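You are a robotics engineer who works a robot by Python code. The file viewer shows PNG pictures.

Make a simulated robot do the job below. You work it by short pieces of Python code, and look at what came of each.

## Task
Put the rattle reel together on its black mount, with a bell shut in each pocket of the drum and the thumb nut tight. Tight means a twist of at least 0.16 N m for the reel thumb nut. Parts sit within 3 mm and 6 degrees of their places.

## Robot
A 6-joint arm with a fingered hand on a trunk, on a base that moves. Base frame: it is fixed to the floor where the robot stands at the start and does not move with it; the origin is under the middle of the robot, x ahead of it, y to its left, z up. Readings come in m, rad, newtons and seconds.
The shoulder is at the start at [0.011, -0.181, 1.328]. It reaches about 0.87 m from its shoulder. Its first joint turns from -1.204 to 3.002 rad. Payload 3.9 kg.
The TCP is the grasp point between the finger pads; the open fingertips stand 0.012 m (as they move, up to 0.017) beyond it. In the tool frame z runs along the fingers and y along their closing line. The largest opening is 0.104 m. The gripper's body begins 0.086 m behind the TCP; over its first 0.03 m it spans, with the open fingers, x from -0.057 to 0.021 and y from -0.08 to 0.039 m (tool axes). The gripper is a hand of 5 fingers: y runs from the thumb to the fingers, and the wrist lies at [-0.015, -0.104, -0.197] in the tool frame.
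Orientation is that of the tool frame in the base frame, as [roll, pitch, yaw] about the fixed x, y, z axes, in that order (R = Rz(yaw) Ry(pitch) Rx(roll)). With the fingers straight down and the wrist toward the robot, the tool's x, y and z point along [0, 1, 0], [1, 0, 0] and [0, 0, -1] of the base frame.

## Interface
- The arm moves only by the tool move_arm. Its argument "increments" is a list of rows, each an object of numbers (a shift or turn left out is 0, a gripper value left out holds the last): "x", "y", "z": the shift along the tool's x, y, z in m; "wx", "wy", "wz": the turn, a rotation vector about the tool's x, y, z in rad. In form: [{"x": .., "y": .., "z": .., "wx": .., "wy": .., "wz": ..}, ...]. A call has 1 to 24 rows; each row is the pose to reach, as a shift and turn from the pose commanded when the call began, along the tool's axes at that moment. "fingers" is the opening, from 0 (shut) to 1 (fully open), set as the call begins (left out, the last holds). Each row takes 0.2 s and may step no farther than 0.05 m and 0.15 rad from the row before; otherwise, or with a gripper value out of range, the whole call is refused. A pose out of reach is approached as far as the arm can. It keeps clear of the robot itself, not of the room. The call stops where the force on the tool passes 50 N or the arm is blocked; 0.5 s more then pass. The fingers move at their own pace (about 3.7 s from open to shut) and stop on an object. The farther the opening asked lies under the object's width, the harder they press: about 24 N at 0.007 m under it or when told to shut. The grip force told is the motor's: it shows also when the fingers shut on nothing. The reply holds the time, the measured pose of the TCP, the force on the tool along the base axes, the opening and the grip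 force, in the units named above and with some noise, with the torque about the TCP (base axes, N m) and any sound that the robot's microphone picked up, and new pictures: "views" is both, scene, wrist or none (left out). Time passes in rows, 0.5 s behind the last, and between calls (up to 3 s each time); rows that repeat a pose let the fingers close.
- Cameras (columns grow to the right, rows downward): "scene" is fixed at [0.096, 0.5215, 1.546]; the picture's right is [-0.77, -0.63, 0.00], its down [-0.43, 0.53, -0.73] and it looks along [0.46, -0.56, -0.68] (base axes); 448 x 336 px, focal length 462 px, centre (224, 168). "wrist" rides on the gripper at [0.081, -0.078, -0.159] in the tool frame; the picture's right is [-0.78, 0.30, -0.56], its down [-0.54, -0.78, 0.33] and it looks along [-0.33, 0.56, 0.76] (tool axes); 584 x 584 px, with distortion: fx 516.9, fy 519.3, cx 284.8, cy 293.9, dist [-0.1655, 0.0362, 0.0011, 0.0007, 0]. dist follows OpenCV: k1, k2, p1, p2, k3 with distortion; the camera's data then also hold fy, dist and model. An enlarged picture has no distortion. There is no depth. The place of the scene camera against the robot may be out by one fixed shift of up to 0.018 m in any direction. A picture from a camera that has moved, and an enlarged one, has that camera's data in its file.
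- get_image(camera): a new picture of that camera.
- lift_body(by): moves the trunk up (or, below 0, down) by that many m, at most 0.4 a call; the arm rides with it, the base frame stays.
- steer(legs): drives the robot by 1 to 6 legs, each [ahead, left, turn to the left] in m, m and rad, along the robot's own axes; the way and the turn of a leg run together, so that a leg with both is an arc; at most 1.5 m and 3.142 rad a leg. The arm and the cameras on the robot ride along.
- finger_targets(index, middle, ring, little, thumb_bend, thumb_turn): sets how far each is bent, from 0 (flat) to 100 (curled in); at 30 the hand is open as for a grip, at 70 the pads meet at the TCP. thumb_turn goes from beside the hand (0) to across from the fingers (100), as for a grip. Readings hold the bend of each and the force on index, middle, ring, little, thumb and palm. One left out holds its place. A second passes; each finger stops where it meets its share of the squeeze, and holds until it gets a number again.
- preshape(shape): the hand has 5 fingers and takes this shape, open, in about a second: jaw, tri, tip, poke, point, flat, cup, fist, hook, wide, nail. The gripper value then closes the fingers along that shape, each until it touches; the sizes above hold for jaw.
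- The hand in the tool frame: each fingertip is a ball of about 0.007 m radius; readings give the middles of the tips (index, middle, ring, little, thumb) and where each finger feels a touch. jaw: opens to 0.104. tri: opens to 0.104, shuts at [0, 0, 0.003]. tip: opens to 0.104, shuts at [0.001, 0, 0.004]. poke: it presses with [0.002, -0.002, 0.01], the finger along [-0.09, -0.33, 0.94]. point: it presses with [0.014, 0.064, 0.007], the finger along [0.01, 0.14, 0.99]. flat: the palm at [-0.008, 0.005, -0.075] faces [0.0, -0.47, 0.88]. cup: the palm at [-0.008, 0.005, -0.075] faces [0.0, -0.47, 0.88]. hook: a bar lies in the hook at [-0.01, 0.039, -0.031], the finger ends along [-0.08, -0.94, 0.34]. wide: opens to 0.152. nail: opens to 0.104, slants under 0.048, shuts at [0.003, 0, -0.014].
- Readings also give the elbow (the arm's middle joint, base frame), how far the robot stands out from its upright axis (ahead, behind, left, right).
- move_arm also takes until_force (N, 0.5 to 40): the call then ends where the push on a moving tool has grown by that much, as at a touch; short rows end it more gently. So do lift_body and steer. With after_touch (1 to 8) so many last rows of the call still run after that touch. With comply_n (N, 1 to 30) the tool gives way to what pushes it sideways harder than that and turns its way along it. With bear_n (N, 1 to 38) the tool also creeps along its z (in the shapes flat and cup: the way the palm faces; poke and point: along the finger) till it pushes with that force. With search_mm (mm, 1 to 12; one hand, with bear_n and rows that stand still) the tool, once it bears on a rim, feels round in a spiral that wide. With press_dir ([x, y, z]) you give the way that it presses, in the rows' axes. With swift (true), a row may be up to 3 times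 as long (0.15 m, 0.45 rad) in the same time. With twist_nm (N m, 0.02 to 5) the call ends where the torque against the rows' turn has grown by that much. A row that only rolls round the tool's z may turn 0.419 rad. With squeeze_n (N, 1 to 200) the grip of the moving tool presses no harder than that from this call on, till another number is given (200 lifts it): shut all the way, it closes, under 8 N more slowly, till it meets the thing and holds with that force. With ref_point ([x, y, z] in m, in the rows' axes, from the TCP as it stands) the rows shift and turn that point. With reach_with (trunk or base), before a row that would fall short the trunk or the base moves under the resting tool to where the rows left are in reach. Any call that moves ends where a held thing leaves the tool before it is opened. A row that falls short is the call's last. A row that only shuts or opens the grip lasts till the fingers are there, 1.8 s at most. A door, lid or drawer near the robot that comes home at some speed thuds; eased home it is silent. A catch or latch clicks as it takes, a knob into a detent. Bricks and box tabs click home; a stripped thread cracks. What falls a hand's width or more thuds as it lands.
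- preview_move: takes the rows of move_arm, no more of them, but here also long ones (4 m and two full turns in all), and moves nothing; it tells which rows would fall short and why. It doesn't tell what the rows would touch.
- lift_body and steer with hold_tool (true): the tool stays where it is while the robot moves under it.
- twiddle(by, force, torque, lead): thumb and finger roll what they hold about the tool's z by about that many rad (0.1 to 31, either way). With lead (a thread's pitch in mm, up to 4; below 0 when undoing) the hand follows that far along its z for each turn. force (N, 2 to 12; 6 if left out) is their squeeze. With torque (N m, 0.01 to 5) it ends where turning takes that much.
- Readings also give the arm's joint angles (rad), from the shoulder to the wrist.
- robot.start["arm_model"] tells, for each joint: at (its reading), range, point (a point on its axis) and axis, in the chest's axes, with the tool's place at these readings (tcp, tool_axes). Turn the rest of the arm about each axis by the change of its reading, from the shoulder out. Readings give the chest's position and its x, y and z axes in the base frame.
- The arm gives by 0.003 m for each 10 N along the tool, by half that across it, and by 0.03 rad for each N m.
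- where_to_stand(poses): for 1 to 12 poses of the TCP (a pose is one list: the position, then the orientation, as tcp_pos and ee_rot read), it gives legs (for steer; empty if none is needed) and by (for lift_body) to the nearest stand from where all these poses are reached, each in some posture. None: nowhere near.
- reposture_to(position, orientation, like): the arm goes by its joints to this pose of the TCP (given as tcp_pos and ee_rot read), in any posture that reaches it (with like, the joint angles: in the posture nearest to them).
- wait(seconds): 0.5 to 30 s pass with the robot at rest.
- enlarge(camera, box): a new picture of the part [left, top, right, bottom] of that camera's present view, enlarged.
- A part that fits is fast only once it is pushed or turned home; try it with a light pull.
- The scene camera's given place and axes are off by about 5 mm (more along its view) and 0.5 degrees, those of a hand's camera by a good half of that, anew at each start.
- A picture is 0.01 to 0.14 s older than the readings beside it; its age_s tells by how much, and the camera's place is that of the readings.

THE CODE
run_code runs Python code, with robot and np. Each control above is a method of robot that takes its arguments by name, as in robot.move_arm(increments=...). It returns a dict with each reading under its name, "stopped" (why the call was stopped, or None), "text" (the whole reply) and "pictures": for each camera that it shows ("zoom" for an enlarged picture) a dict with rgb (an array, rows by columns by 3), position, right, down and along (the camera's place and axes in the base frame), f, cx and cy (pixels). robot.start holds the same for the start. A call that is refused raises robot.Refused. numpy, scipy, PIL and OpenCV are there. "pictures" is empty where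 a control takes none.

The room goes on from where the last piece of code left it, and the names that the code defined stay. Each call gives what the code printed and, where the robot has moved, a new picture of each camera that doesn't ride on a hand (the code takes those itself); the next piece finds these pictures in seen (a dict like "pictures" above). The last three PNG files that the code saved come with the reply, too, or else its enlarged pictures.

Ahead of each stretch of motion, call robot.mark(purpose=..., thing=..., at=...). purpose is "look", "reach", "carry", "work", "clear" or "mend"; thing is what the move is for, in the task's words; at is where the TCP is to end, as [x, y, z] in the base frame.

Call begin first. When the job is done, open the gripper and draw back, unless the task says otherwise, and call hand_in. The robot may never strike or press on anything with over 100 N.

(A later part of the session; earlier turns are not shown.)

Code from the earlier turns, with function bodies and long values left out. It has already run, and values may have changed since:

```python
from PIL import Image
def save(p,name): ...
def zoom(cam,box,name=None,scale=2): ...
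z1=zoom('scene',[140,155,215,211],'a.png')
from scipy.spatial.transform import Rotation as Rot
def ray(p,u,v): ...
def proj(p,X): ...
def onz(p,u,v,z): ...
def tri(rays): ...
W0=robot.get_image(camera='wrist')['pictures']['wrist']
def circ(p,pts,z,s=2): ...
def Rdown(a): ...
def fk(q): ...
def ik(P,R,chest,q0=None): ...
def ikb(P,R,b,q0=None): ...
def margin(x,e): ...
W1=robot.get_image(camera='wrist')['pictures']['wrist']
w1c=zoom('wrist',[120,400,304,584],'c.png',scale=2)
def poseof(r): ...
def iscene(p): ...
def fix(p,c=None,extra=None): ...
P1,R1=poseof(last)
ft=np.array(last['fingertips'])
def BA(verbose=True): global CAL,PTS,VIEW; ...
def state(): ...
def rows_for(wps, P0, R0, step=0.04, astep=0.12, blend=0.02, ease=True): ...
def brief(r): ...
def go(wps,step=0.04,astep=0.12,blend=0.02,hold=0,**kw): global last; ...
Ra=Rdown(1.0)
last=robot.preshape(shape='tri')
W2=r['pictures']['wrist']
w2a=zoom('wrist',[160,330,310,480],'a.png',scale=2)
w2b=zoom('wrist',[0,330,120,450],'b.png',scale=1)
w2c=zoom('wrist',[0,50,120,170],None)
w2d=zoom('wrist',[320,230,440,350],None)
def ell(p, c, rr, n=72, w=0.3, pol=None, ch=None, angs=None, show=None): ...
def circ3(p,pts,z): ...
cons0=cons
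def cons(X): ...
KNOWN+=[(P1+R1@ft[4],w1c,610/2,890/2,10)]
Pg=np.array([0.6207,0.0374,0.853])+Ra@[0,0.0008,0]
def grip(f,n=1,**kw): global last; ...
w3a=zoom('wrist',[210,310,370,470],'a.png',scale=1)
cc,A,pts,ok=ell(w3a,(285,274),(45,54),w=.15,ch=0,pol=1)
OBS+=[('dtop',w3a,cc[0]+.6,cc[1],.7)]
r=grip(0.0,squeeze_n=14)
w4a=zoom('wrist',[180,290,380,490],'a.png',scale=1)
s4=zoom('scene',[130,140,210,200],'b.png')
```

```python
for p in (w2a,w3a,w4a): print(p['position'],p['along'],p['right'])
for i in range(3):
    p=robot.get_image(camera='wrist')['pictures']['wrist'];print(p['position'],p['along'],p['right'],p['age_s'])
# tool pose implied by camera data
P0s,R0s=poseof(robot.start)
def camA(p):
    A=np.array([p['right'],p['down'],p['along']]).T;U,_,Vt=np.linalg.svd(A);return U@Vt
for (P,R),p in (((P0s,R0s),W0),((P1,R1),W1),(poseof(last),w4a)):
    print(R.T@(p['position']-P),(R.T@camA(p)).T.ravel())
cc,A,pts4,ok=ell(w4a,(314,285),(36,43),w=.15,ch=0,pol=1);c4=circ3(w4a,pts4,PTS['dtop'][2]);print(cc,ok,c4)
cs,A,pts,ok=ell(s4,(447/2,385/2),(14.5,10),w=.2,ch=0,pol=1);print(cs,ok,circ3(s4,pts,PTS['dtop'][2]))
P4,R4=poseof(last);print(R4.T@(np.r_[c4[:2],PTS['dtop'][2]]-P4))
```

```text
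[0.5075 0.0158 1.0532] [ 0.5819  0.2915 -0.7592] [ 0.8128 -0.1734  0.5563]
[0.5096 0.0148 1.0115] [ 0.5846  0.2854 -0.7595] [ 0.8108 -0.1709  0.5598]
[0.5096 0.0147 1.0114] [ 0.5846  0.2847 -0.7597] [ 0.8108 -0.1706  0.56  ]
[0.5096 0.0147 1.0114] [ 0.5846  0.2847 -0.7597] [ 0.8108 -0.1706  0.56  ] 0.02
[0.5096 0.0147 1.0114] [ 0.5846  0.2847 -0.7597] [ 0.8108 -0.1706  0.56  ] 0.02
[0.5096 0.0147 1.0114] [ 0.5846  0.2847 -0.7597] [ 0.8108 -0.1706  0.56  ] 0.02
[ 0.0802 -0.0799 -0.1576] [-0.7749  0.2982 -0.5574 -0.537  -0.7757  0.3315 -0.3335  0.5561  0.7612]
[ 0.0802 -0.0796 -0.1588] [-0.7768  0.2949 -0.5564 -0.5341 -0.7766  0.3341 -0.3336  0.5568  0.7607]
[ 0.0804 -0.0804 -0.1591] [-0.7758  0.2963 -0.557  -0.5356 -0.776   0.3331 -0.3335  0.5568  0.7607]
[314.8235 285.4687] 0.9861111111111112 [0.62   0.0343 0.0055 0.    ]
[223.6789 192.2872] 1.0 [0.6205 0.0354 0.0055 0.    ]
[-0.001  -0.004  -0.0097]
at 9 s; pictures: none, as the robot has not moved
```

```python
print(W2['position'],W2['along'])
offD=np.array([-0.0005,-0.0028,0])
Rb=Rdown(0.55);AX=PTS['tip'].copy()
Ph=np.r_[AX[:2],0.940]-Rb@offD
robot.mark(purpose='carry',thing='drum',at=[float(Ph[0]),float(Ph[1]),0.863])
r=go([(P4+[0,0,0.035],Ra),(np.array([0.585,0.13,0.955]),Rdown(0.83)),(Ph+[0.012,-0.03,0.012],Rdown(0.58)),(Ph,Rb)],step=0.025,views='wrist');W5=r['pictures']['wrist'];save(W5,'a.png')
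print(r['text'])
s5=zoom('scene',[65,215,155,300],'b.png')
w5a=zoom('wrist',[180,290,380,490],'c.png',scale=1)
```

```text
[0.5075 0.0158 1.0532] [ 0.5819  0.2915 -0.7592]
t 10.4 stop stopped in row 8: the held thing left the tool; the commanded pose is now the measured one P [0.5861 0.1319 0.9544] rot [-3.139, 0.0, 2.407] a 0.836 F [-0.4, -0.3, -1.5] T [-0.01, 0.02, 0.03] open 0.0212 grip 0.1 ff [0.0, 0.0, 0.0, 0.0, 0.1, 0.0]
clock: 10.4
tcp_pos: [0.5861, 0.1319, 0.9544]
ee_rot: [-3.139, 0.0, 2.407]
contact_force: [-0.4, -0.3, -1.5]
ft_torque: [-0.01, 0.02, 0.03]
opening: 0.0212
grasp_force: 0.1
shape: tri
bend: [62.0, 62.0, 96.0, 96.0, 62.0, 100.0]
finger forces: [0.0, 0.0, 0.0, 0.0, 0.1, 0.0]
fingertips: [[0.0091, 0.0185, 0.0033], [-0.0085, 0.0184, 0.0043], [-0.025, -0.0075, -0.0563], [-0.0365, -0.0077, -0.0623], [-0.0009, -0.0183, 0.0036]]
joint angles: [0.232, 0.384, 0.0, 1.838, 0.372, -1.403, 0.073]
elbow: [0.2979, -0.1316, 1.0334]
joints allow a turn about the tool's z of: [1.92, -1.571]
trunk travel left (down, up): [-0.43, 0.027]
robot x, y, heading: [-0.0007, -0.0022, 0.806]
stands out: [0.558, 0.308, 0.294, 0.394]
chest position: [-0.0163, -0.0219, 1.3278]
chest axes: [[0.6918, 0.7221, -0.0036], [-0.7221, 0.6918, 0.002], [0.0039, 0.0012, 1.0]]
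stopped in row 8: the held thing left the tool; the commanded pose is now the measured one
at 11 s; pictures: scene, a.png, b.png, c.png
```

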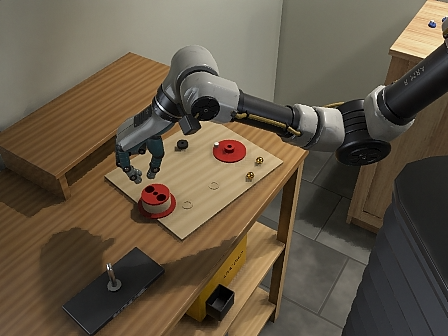

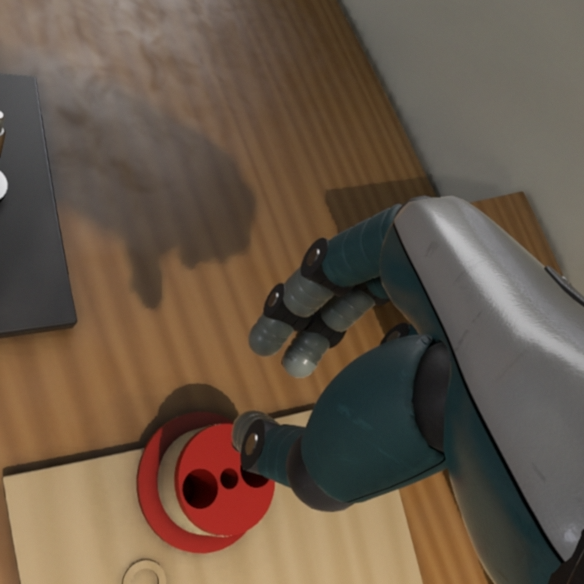

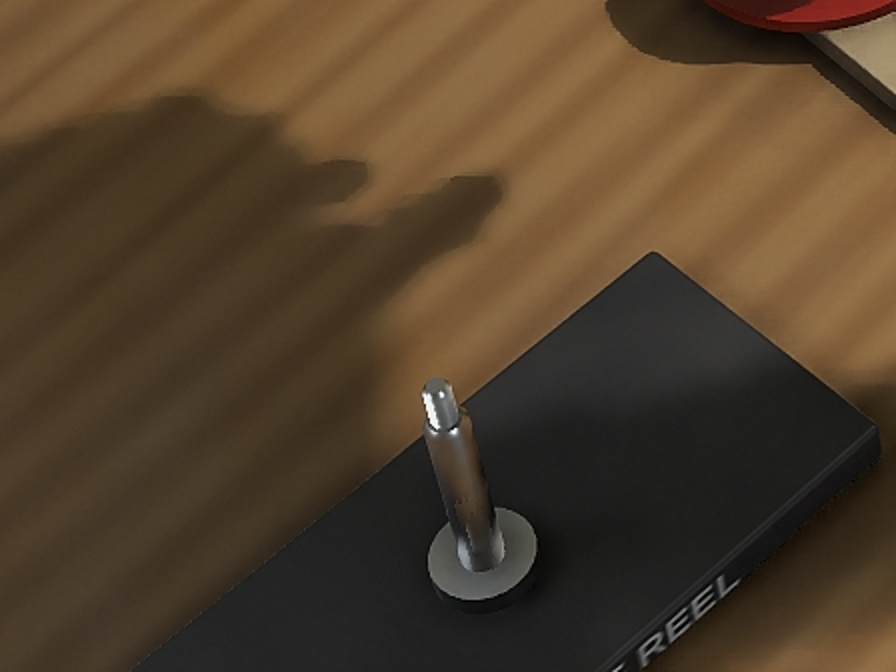

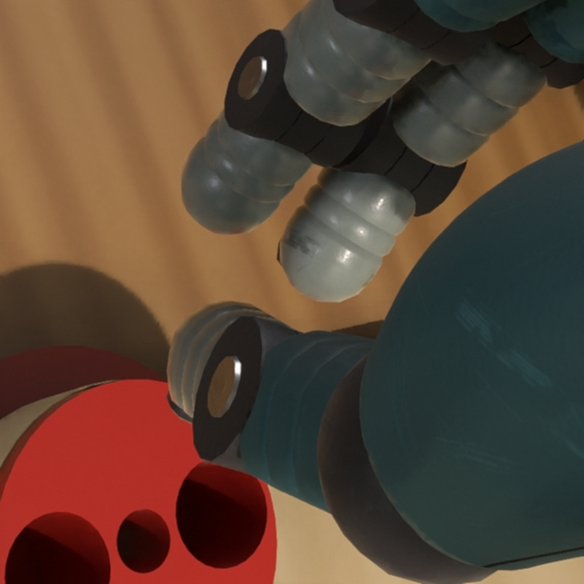

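```python
s6=zoom('scene',[118,170,198,230],'a.png')
w6a=zoom('wrist',[120,395,290,565],'b.png',scale=2)
w6b=zoom('wrist',[0,260,120,380],None);w6c=zoom('wrist',[0,410,120,530],None)
Image.fromarray(np.hstack([w6b['rgb'],w6c['rgb']]).astype(np.uint8)).save('c.png')
print(W5['position'],W5['along'],w6a['position'],w6a['along'])
```

```text
[0.473  0.1285 1.1136] [ 0.618   0.187  -0.7637] [0.474  0.1264 1.1127] [ 0.6181  0.1887 -0.763 ]
at 11 s; pictures: a.png, b.png, c.png
```

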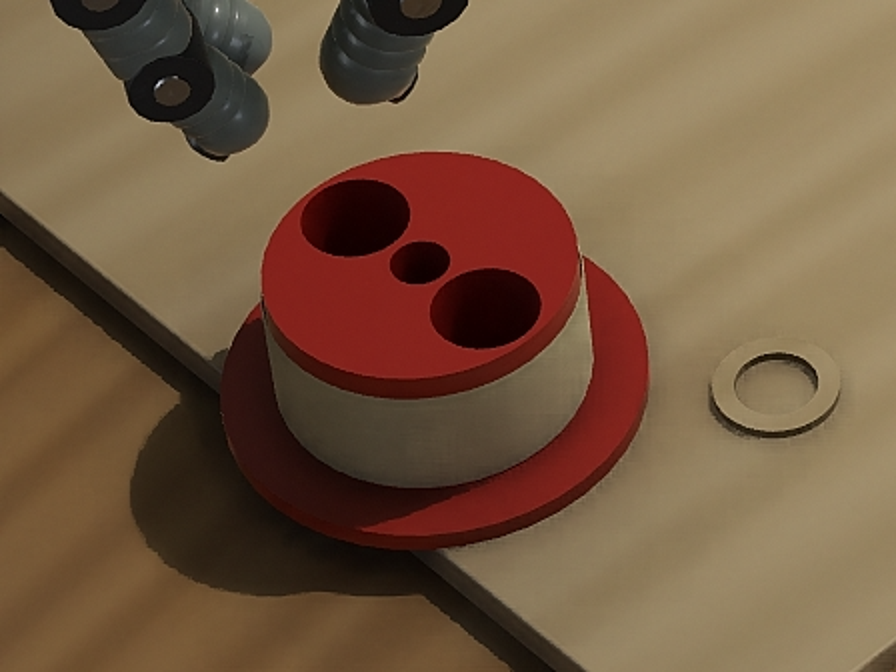

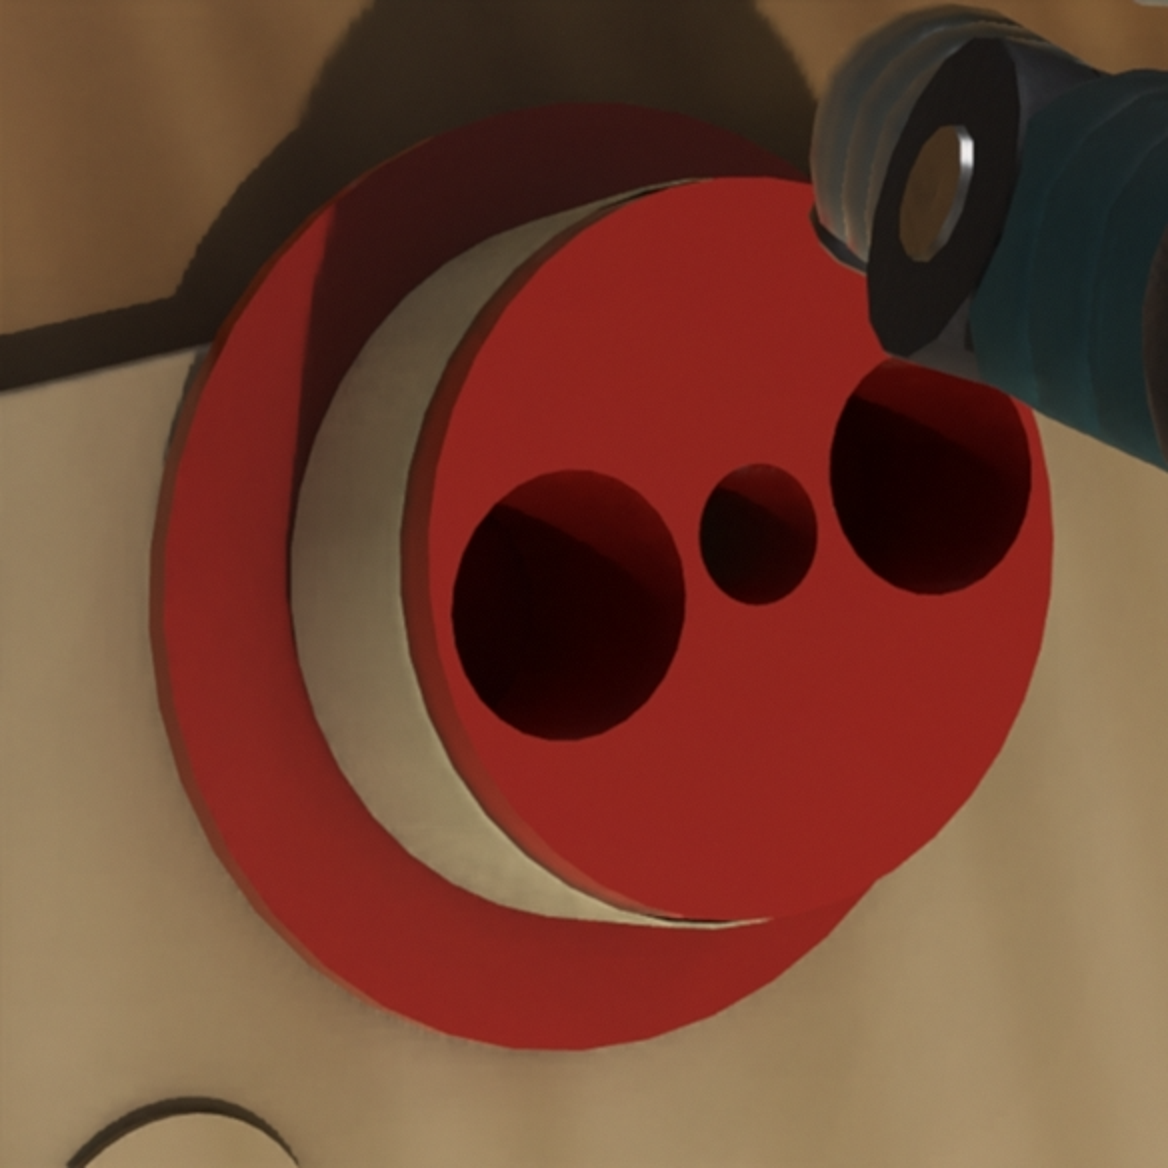

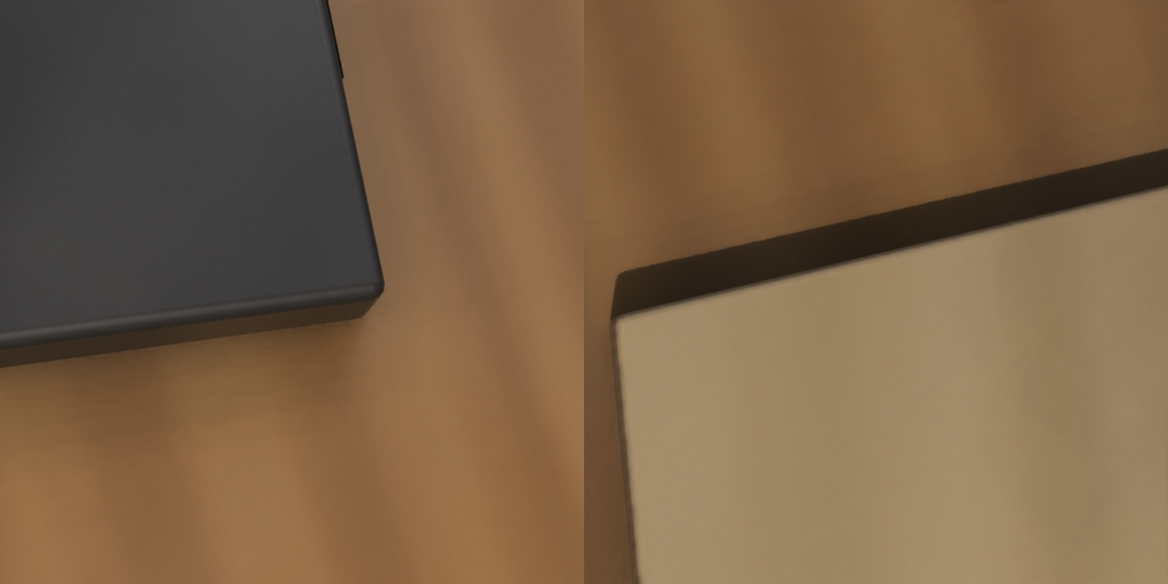

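```python
zt=PTS['dtop'][2]
for p,L in ((s6,(((420,262),(30,21)),((486,308),(55,40)),((356,218),(54,38)))),(w6a,(((758,534),(59,70)),((569,605),(116,135)),((931,472),(100,122))))):
    for c,rr in L:
        cc,A,pts,ok=ell(p,np.array(c)/2,np.array(rr)/2,w=.15,ch=0,pol=1);print(cc,ok,circ3(p,pts,zt))
print(onz(fix(w6b),379,287,PTS['MFR'][2]),PTS['MFR'],onz(fix(w6c),617-584,318,PTS['BNL'][2]),PTS['BNL'])
print(onz(fix(s6),776/2,385/2,PTS['ring1'][2]),PTS['ring1'])
print(robot.preview_move(increments=[{}])['text'])
```

```text
[209.9578 131.4018] 1.0 [0.6038 0.0952 0.0054 0.    ]
[242.721  154.3472] 1.0 [0.5864 0.0958 0.01   0.    ]
[177.7128 109.0565] 1.0 [0.6212 0.0947 0.01   0.    ]
[379.2082 267.2158] 1.0 [0.6042 0.0954 0.0055 0.    ]
[284.3976 302.6322] 1.0 [0.5868 0.0959 0.01   0.    ]
[465.3611 235.4276] 0.8611111111111112 [0.6216 0.0949 0.01   0.0001]
[0.5547 0.2006 0.8318] [0.5543 0.2007 0.8318] [0.501  0.1292 0.8284] [0.5003 0.1293 0.8284]
[0.554  0.0554 0.8302] [0.5541 0.0553 0.8302]
every row is in reach
fingertips at the last pose, as now bent (base frame): [[0.586, 0.144, 0.95], [0.6, 0.132, 0.95], [0.6, 0.109, 1.009], [0.608, 0.101, 1.016], [0.578, 0.122, 0.951]]
at 11 s; pictures: scene
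```

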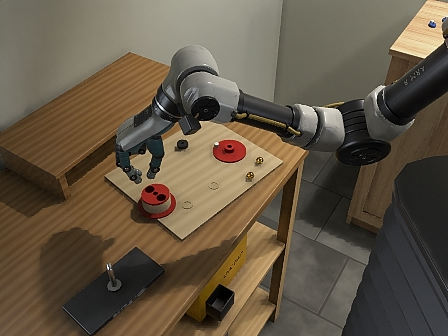

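```python
def campose(p):
    # tool pose implied by a wrist picture's camera data
    R=camA(p)@Rtc.T;return np.array(p['position'])-R@Ptc,R
Rtc=R4.T@camA(w4a);Ptc=R4.T@(w4a['position']-P4)
def refresh():
    global last
    p=robot.get_image(camera='wrist')['pictures']['wrist'];P,R=campose(p)
    last=dict(last);last['tcp_pos']=P.tolist();last['ee_rot']=Rot.from_matrix(R).as_euler('xyz').tolist();return P,R,p
print(refresh()[0],last['ee_rot'])
Ra=Rdown(1.1)
Pg=np.array([0.604,0.0953,0.8475])+Ra@[0,0.0008,0]
robot.mark(purpose='mend',thing='drum',at=Pg.tolist())
P0,R0=poseof(last)
rows=rows_for([(Pg+[0,0,0.04],Ra)],P0,R0,step=0.009)
print(len(rows))
last=robot.move_arm(increments=rows,fingers=0.74,squeeze_n=200);brief(last)
if last['opening']>0.07:
    r=go([(Pg,Ra)],step=0.02);print(r['fingertips'])
w7=zoom('wrist',[180,290,380,490],'a.png',scale=1)
s7=zoom('scene',[118,160,198,220],'b.png')
```

```text
[0.5871 0.132  0.9533] [-3.1379274545066123, -0.0009457711653673151, 2.4080064999361745]
10
t 13.4 stop None P [0.6034 0.0946 0.888 ] rot [-3.139, -0.003, 2.672] a 1.101 F [-0.7, 0.5, -0.1] T [-0.05, -0.04, 0.05] open 0.0777 grip 0.0 ff [0.1, 0.1, 0.1, 0.1, 0.0, 0.0]
t 14.6 stop None P [0.6051 0.097  0.8493] rot [3.135, -0.003, 2.673] a 1.102 F [-0.4, -0.6, -0.2] T [-0.02, -0.02, -0.02] open 0.0777 grip 0.0 ff [0.0, 0.0, 0.0, 0.0, 0.1, 0.1]
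[[0.009, 0.0454, 0.004], [-0.0091, 0.0452, 0.003], [-0.0251, -0.0076, -0.0547], [-0.0365, -0.0077, -0.0623], [0.0, -0.0468, 0.0025]]
at 15 s; pictures: scene, a.png, b.png
```

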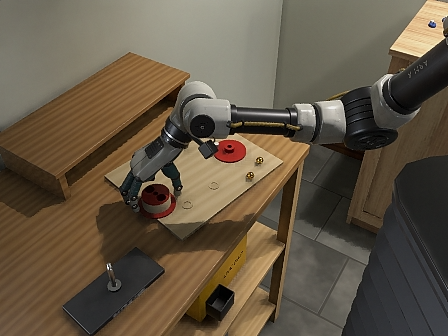

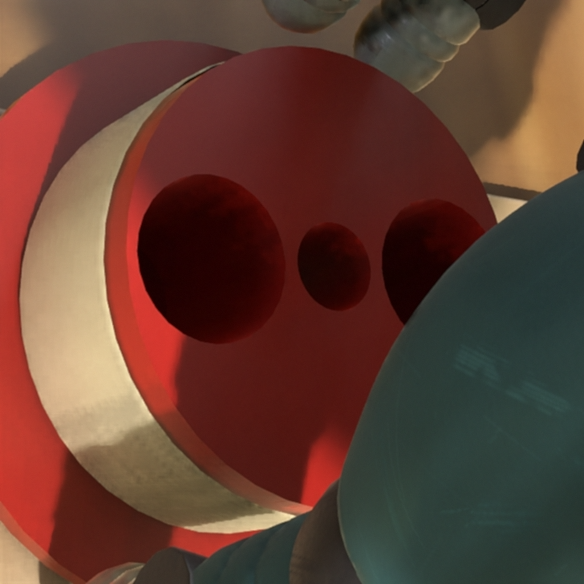

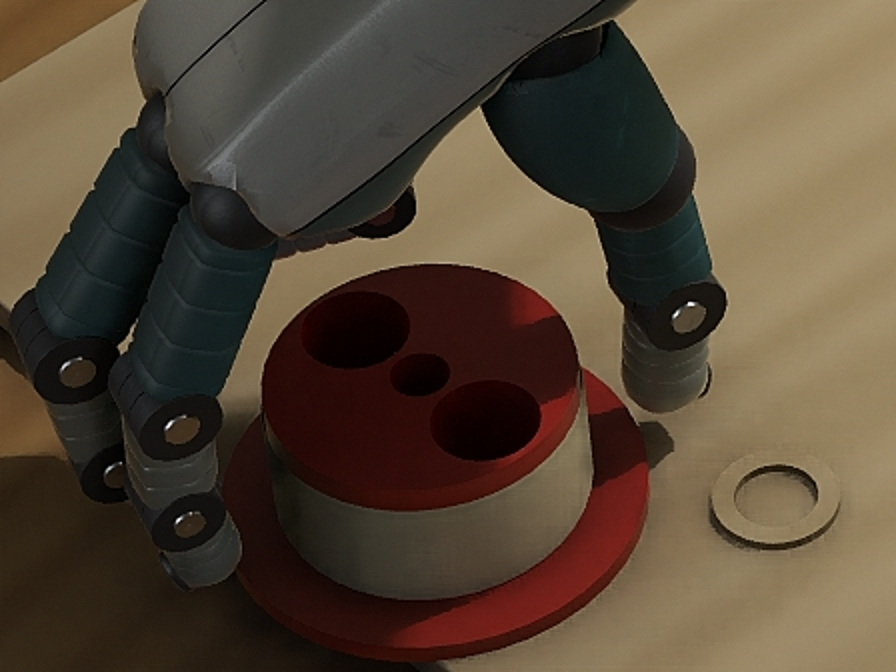

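```python
cc,A,pts,ok=ell(w7,(334,266),(36,43),w=.15,ch=0,pol=1);print(cc,ok,circ3(w7,pts,zt))
robot.mark(purpose='mend',thing='drum',at=(Pg+[0,0,0.012]).tolist())
r=grip(0.42);print(r.get('touch'),r['bend'],r.get('mean force'))
w8=zoom('wrist',[180,290,380,490],None)
P,R=poseof(last)
r=go([(P+[0,0,0.012],R)],step=0.006,hold=3);print(r['text'])
w9=zoom('wrist',[180,290,380,490],None)
Image.fromarray(np.hstack([w8['rgb'],w9['rgb']]).astype(np.uint8)).save('a.png')
s9=zoom('scene',[118,160,198,220],'b.png')
```

```text
[334.1344 266.6779] 0.9583333333333334 [0.6041 0.0954 0.0055 0.    ]
t 16.8 stop None P [0.6052 0.0957 0.847 ] rot [3.135, -0.003, 2.673] a 1.102 F [-0.1, 0.3, 0.1] T [0.02, -0.01, -0.01] open 0.0486 grip 16.1 ff [7.1, 6.1, 0.0, 0.0, 13.3, 0.1]
[[0.0086, 0.0302, 0.004], [-0.0083, 0.0316, 0.004], [-0.0247, -0.0057, -0.0652], [-0.0378, -0.0064, -0.0697], [-0.0001, -0.0352, 0.0032]]
[[0.0083, 0.0262, 0.004], [-0.0083, 0.0271, 0.004], None, None, [-0.0003, -0.0291, 0.0019]] [52.0, 52.0, 100.0, 100.0, 53.0, 100.0] [0.09, -0.04, 0.2]
t 18.3 stop None P [0.6049 0.0962 0.8612] rot [3.135, -0.001, 2.673] a 1.102 F [-0.4, -0.5, -0.4] T [0.03, 0.0, 0.02] open 0.0485 grip 16.5 ff [8.6, 8.0, 0.1, 0.1, 16.3, 0.0]
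clock: 18.3
tcp_pos: [0.6049, 0.0962, 0.8612]
ee_rot: [3.135, -0.001, 2.673]
contact_force: [-0.4, -0.5, -0.4]
mean force: [-0.09, 0.03, -0.61]
ft_torque: [0.03, 0.0, 0.02]
opening: 0.0485
grasp_force: 16.5
shape: tri
bend: [52.0, 52.0, 100.0, 100.0, 52.0, 100.0]
finger forces: [8.6, 8.0, 0.1, 0.1, 16.3, 0.0]
fingertips: [[0.0086, 0.0302, 0.004], [-0.0083, 0.0316, 0.004], [-0.0249, -0.0044, -0.0655], [-0.0378, -0.0064, -0.0697], [-0.0001, -0.0352, 0.0032]]
touch: [[0.0071, 0.0257, 0.0038], [-0.0081, 0.0269, 0.0033], -, -, [0.0006, -0.0304, 0.0034]]
joint angles: [0.157, 0.499, 0.0, 1.587, 0.689, -1.115, -0.314]
elbow: [0.3033, -0.1771, 1.0446]
joints allow a turn about the tool's z of: [2.967, -1.396]
trunk travel left (down, up): [-0.43, 0.027]
robot x, y, heading: [-0.0007, -0.0022, 0.806]
stands out: [0.555, 0.308, 0.294, 0.458]
chest position: [-0.0172, -0.0242, 1.3269]
chest axes: [[0.6917, 0.7222, -0.0032], [-0.7222, 0.6917, 0.0032], [0.0045, 0.0, 1.0]]
at 18 s; pictures: scene, a.png, b.png
```

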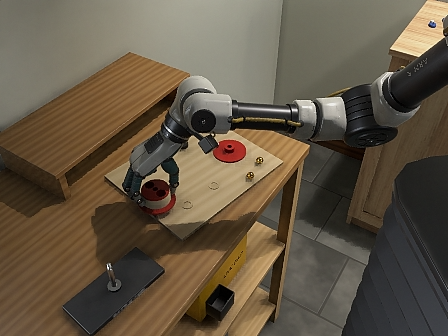

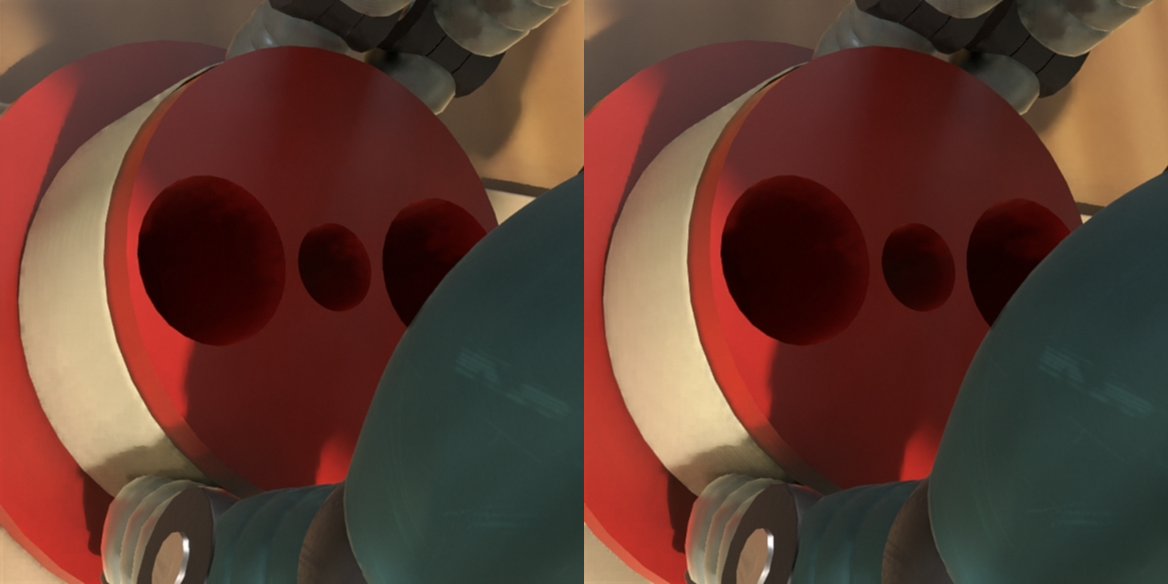

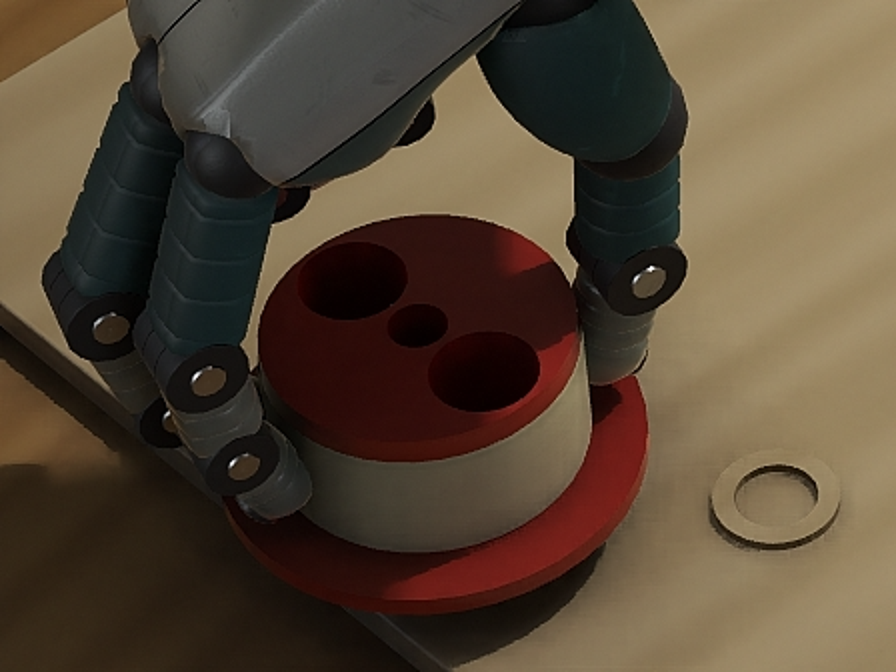

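```python
for p in (w7,w8,w9):
    P,R=campose(p);print(P,Rot.from_matrix(R).as_euler('xyz'))
cc,A,pts9,ok=ell(w9,(334,266),(36,43),w=.15,ch=0,pol=1);print(cc,ok)
cc,A,pts8,ok=ell(w8,(334,266),(36,43),w=.15,ch=0,pol=1);print(cc,ok,circ3(w8,pts8,zt))
cs,A,pts,ok=ell(s9,(418/2,326/2),(15,10.5),w=.2,ch=0,pol=1);print(cs,ok,circ3(s9,pts,zt+0.012))
# filtered estimate of the commanded pose
CP=(np.array([0.6051,0.097,0.8493])+[0.6052,0.0957,0.847]+np.array([0.6049,0.0962,0.8612-0.012]))/3+[0,0,0.012]
CR=Rot.from_euler('xyz',[3.135,-0.0023,2.673]).as_matrix()
def upd(r,row,k=0.3):
    global CP,CR,last
    last=r;P,R=poseof(r)
    if row is None or r['stopped']: CP,CR=P,R;return
    v=np.array([row.get(n,0.) for n in ('x','y','z','wx','wy','wz')])
    CP=CP+CR@v[:3];CR=CR@Rot.from_rotvec(v[3:]).as_matrix()
    print('  meas-pred',(P-CP).round(4),Rot.from_matrix(R@CR.T).as_rotvec().round(4))
    CP=CP+k*(P-CP);CR=Rot.from_rotvec(k*Rot.from_matrix(R@CR.T).as_rotvec()).as_matrix()@CR
def go(wps,step=0.04,astep=0.12,blend=0.02,hold=0,k=0.3,**kw):
    rows=rows_for(wps,CP,CR,step,astep,blend);rows+=[rows[-1]]*hold
    r=robot.move_arm(increments=rows,**kw);brief(r);upd(r,rows[-1],k);return r
def grip(f,n=1,**kw):
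    r=robot.move_arm(increments=[{}]*n,fingers=f,**kw);brief(r);print(r['fingertips'],r.get('touch'));upd(r,{});return r
offD=CR.T@(np.array([0.604,0.0953,zt+0.012])-CP);print('offD',offD)
```

```text
[0.6041 0.0978 0.8493] [ 3.1367 -0.0015  2.6706]
[0.604  0.0981 0.8476] [ 3.1373 -0.0008  2.6713]
[0.6053 0.0973 0.8602] [3.1379 0.0007 2.6695]
[334.578  267.3469] 0.9722222222222222
[334.6928 267.2808] 0.9722222222222222 [0.6029 0.0953 0.0055 0.0001]
[208.8381 162.835 ] 1.0 [0.6038 0.0942 0.0055 0.0001]
offD [ 0.0005 -0.0013 -0.0138]
at 18 s; pictures: none, as the robot has not moved
```

```python
offD=np.array([0.0,-0.0015,-0.0142])
tiltD=Rot.from_euler('xyz',[3.1365,-0.0015,np.pi/2+1.1]).as_matrix()
Rb=Rot.from_euler('z',0.5-1.1).as_matrix()@tiltD
Ph=np.r_[AX[:2],0.911+0.0338]-Rb@offD;print(Ph)
robot.mark(purpose='carry',thing='drum',at=[float(Ph[0]),float(Ph[1]),0.858])
r=go([(np.array([0.585,0.14,0.935]),Rdown(0.93)),(Ph+[0.008,-0.02,0.014],Rdown(0.53)),(Ph,Rb)],step=0.022,blend=0.03,views='wrist');W10=r['pictures']['wrist'];save(W10,'a.png')
s10=zoom('scene',[60,205,160,300],'b.png')
w10=zoom('wrist',[180,290,380,490],'c.png',scale=1)
```

```text
[0.5188 0.2859 0.9306]
t 21.4 stop None P [0.5255 0.2737 0.9348] rot [3.137, 0.004, 2.091] a 0.520 F [-0.2, -1.0, -1.1] T [-0.03, 0.0, -0.03] open 0.0485 grip 16.0 ff [8.6, 7.8, 0.1, 0.0, 16.1, 0.0]
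  meas-pred [ 0.0067 -0.0122  0.0042] [-0.005  -0.0022  0.0202]
at 21 s; pictures: scene, a.png, b.png, c.png
```

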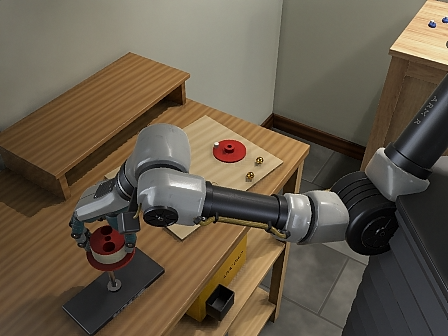

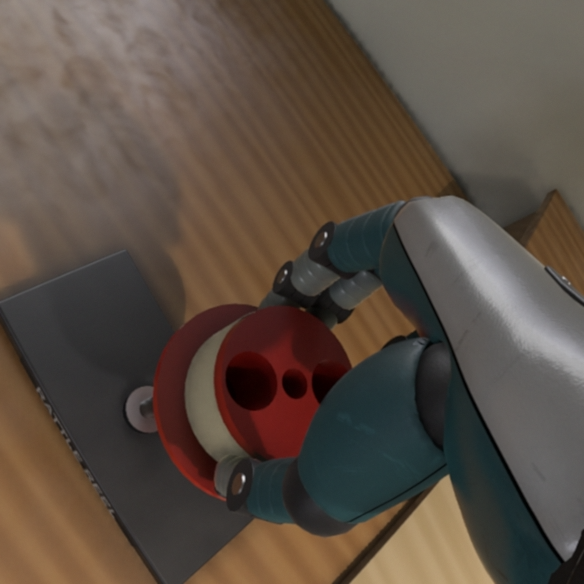

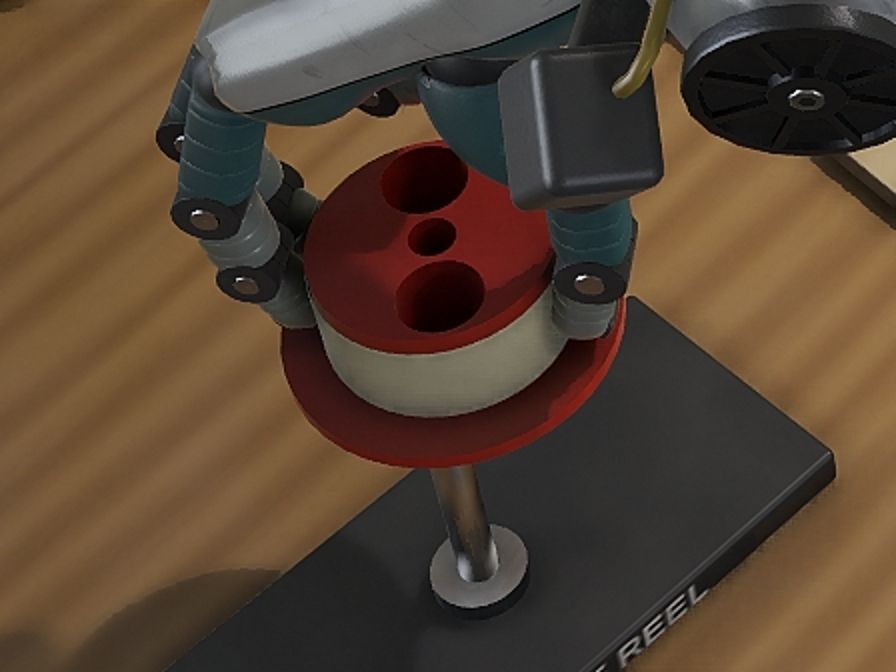

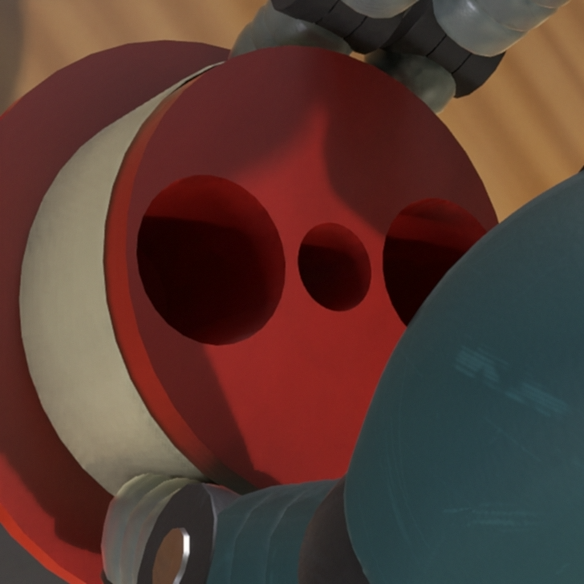

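```python
print(last['text'])
CP,CR=poseof(last)
print(campose(robot.get_image(camera='wrist')['pictures']['wrist'])[0])
print('zero:',robot.preview_move(increments=[{}])['text'])
for a in (0.5,0.8,1.0):
    Rx=Rot.from_euler('z',a-1.1).as_matrix()@tiltD
    rows=rows_for([(Ph,Rx),(Ph-[0,0,0.073],Rx)],CP,CR,step=0.03,blend=0)
    print(a,robot.preview_move(increments=rows)['text'])
```

```text
clock: 21.4
tcp_pos: [0.5255, 0.2737, 0.9348]
ee_rot: [3.137, 0.004, 2.091]
contact_force: [-0.2, -1.0, -1.1]
ft_torque: [-0.03, 0.0, -0.03]
opening: 0.0485
grasp_force: 16.0
shape: tri
bend: [52.0, 52.0, 100.0, 100.0, 51.0, 100.0]
finger forces: [8.6, 7.8, 0.1, 0.0, 16.1, 0.0]
fingertips: [[0.0086, 0.0302, 0.004], [-0.0083, 0.0316, 0.004], [-0.0249, -0.0044, -0.0655], [-0.0378, -0.0064, -0.0697], [-0.0001, -0.0352, 0.0032]]
touch: [[0.0082, 0.0266, 0.0038], [-0.0087, 0.027, 0.0039], -, -, [0.0, -0.0302, 0.0026]]
joint angles: [0.403, -0.188, 0.0, 1.543, -0.374, -1.318, 0.278]
elbow: [0.2033, 0.0377, 1.0404]
out of reach, approached as far as the arm can: row 12 (row 12: the arm would meet the robot's body; short by 0.006 m and 0.017 rad)
joints allow a turn about the tool's z of: [0.0, -2.269]
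trunk travel left (down, up): [-0.43, 0.027]
robot x, y, heading: [-0.0007, -0.0022, 0.806]
stands out: [0.623, 0.308, 0.295, 0.288]
chest position: [-0.0176, -0.0215, 1.3274]
chest axes: [[0.6917, 0.7222, -0.0036], [-0.7222, 0.6917, 0.0018], [0.0038, 0.0013, 1.0]]
[0.5267 0.2732 0.936 ]
zero: every row is in reach
fingertips at the last pose, as now bent (base frame): [[0.546, 0.296, 0.932], [0.556, 0.281, 0.932], [0.533, 0.249, 1.002], [0.537, 0.238, 1.006], [0.494, 0.255, 0.933]]
0.5 would fall short: row 1, 2, 3, 4 (row 1: the arm would meet the robot's body; short by 0.012 m and 0.017 rad; the last pose is in reach with the trunk moved by -0.3 m; with reach_with the robot looks for a place from which the rows are in reach)
fingertips at the last pose, as now bent (base frame): [[0.54, 0.307, 0.855], [0.549, 0.292, 0.855], [0.526, 0.261, 0.925], [0.53, 0.249, 0.929], [0.487, 0.268, 0.856]]
0.8 every row is in reach
fingertips at the last pose, as now bent (base frame): [[0.532, 0.313, 0.855], [0.546, 0.301, 0.855], [0.533, 0.264, 0.925], [0.54, 0.255, 0.929], [0.493, 0.26, 0.856]]
1.0 every row is in reach
fingertips at the last pose, as now bent (base frame): [[0.526, 0.315, 0.855], [0.542, 0.306, 0.855], [0.537, 0.268, 0.925], [0.546, 0.26, 0.929], [0.499, 0.255, 0.856]]
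at 21 s; pictures: scene
```

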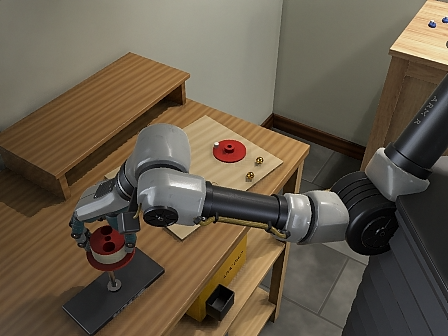

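```python
def go(wps,step=0.04,astep=0.12,blend=0.02,hold=0,k=0.3,**kw):
    rows=rows_for(wps,CP,CR,step,astep,blend);rows+=[rows[-1]]*hold
    t=robot.preview_move(increments=rows)['text']
    if not t.startswith('every'): raise RuntimeError(t)
    r=robot.move_arm(increments=rows,**kw);brief(r)
    std=('clock','tcp_pos','ee_rot','contact_force','ft_torque','opening','grasp_force','shape','bend','finger','joint','elbow','trunk','robot x','stands','chest','touch')
    for l in r['text'].split('\n'):
        if not l.startswith(std):print('  >',l)
    upd(r,rows[-1],k);return r
CP=np.array([0.526,0.2735,0.9353])
Rb=Rot.from_euler('z',0.85-1.1).as_matrix()@tiltD
Ph=np.r_[AX[:2],0.909+0.0338]-Rb@offD;print(Ph)
robot.mark(purpose='carry',thing='drum',at=[float(Ph[0]),float(Ph[1]),0.858])
r=go([(Ph,Rb)],step=0.02,views='wrist',k=0.5);W11=r['pictures']['wrist'];save(W11,'a.png')
s11=zoom('scene',[58,215,158,300],'b.png')
w11=zoom('wrist',[100,290,330,520],'c.png',scale=2)
```

```text
[0.5185 0.2863 0.9286]
t 22.5 stop None P [0.5173 0.285  0.9301] rot [3.14, -0.002, 2.425] a 0.854 F [-0.1, -0.2, -0.8] T [0.0, 0.0, -0.03] open 0.0485 grip 15.6 ff [8.6, 7.8, 0.1, 0.0, 16.1, 0.1]
  meas-pred [-0.0012 -0.0013  0.0015] [-0.0023  0.0027  0.0042]
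at 23 s; pictures: scene, a.png, b.png, c.png
```

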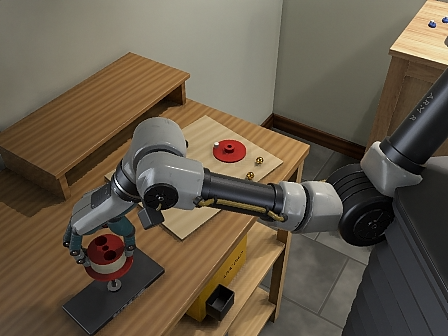

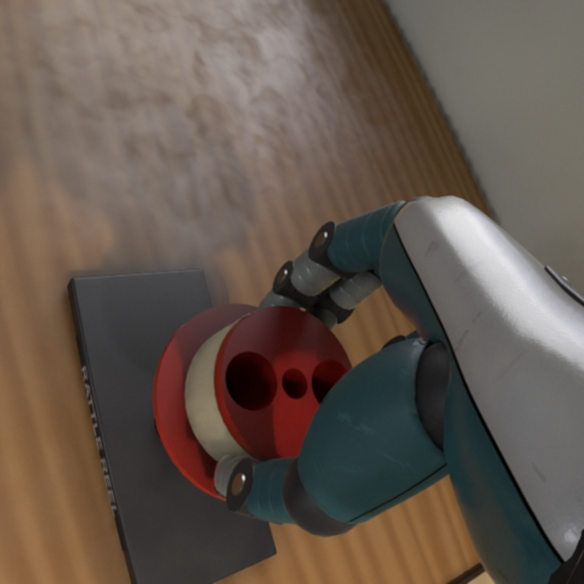

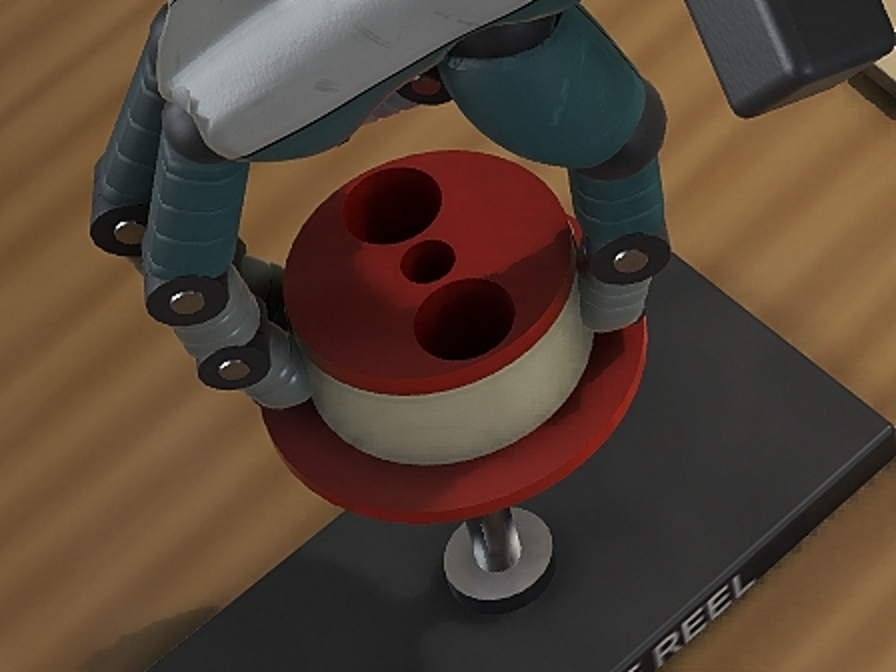

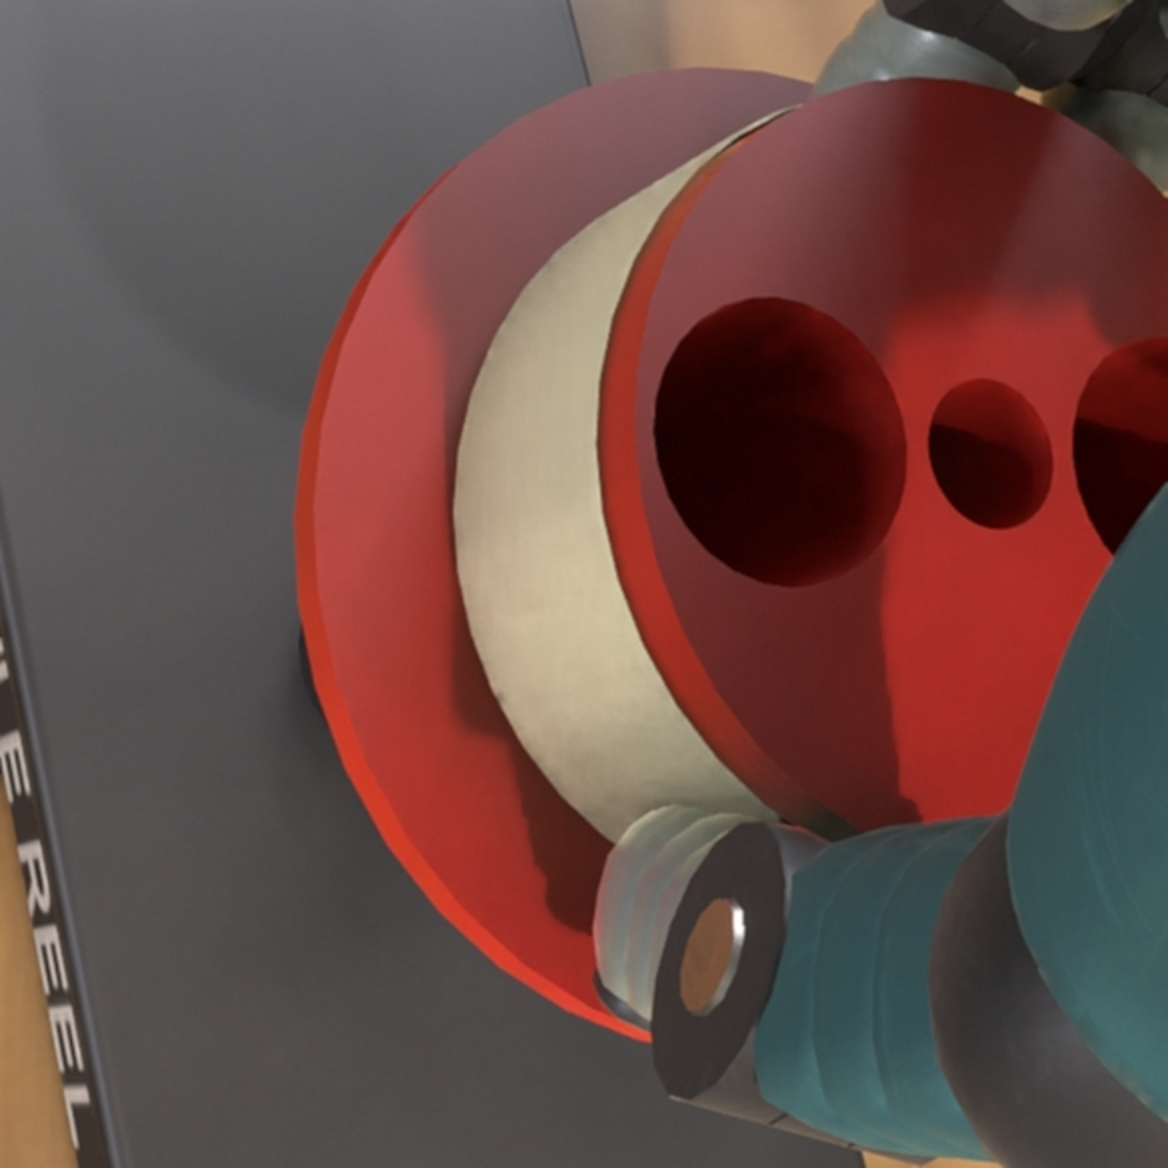

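```python
Xb=CP+CR@offD;print('kin',Xb,'axle',AX)
cs,A,pts,ok=ell(s11,(428/2,261/2),(14,11),w=.2,ch=0,pol=1);print(cs,ok,circ3(s11,pts,Xb[2]))
for c,rr in (((392,205),(49,38)),((464,319),(50,40))):
    cc,A,pts,ok=ell(s11,np.array(c)/2,np.array(rr)/2,w=.15,ch=0,pol=1);print(cc,ok,circ3(s11,pts,Xb[2]))
print('collar now',onz(fix(s11),498/2,553/2,PTS['col'][2]))
cw,A,pts,ok=ell(w11,(991/2,453/2),(31,37),w=.15,ch=0,pol=1);print(cw,ok,circ3(w11,pts,Xb[2]))
print(tri([ray(fix(s11),*cs),ray(fix(w11),*cw)]))
print('MFR',onz(fix(W11),276,552.5,PTS['MFR'][2]),PTS['MFR'])
print(Rot.from_matrix(CR).as_euler('xyz'),Rot.from_matrix(Rb).as_euler('xyz'))
```

```text
kin [0.5169 0.2845 0.9435] axle [0.5174 0.2851 0.902 ]
[213.8938 130.8121] 1.0 [0.5169 0.2831 0.0055 0.    ]
[193.6859 102.5437] 0.9861111111111112 [0.5339 0.2784 0.0101 0.0008]
[232.2105 159.701 ] 1.0 [0.5001 0.2879 0.01   0.0001]
collar now [0.5176 0.2851 0.8388]
[495.3875 226.9728] 1.0 [0.5174 0.2845 0.0055 0.    ]
(array([0.5148, 0.2844, 0.9467]), [np.float64(0.00010671519528349776), np.float64(0.00010671519528371224)])
MFR [0.5551 0.2024 0.8318] [0.5543 0.2007 0.8318]
[ 3.1383 -0.0017  2.4229] [ 3.1365 -0.0015  2.4208]
at 23 s; pictures: none, as the robot has not moved
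```

```python
Pc=CP+[0.0007,0.002,0]
robot.mark(purpose='carry',thing='drum',at=[float(Pc[0]),float(Pc[1]),0.858])
r=go([(Pc-[0,0,0.003],CR),(Pc-[0,0,0.074],CR)],step=0.005,blend=0,until_force=5,views='wrist');save(r['pictures']['wrist'],'a.png')
s12=zoom('scene',[62,235,162,320],'b.png')
```

```text
t 25.9 stop None P [0.5186 0.2871 0.8585] rot [3.14, -0.005, 2.423] a 0.852 F [1.3, -0.8, 4.0] T [-0.02, -0.02, 0.0] open 0.0485 grip 15.9 ff [8.2, 7.8, 0.1, 0.0, 16.1, 0.0]
  meas-pred [ 0.     -0.0006  0.0031] [0.0008 0.0036 0.0001]
at 26 s; pictures: scene, a.png, b.png
```

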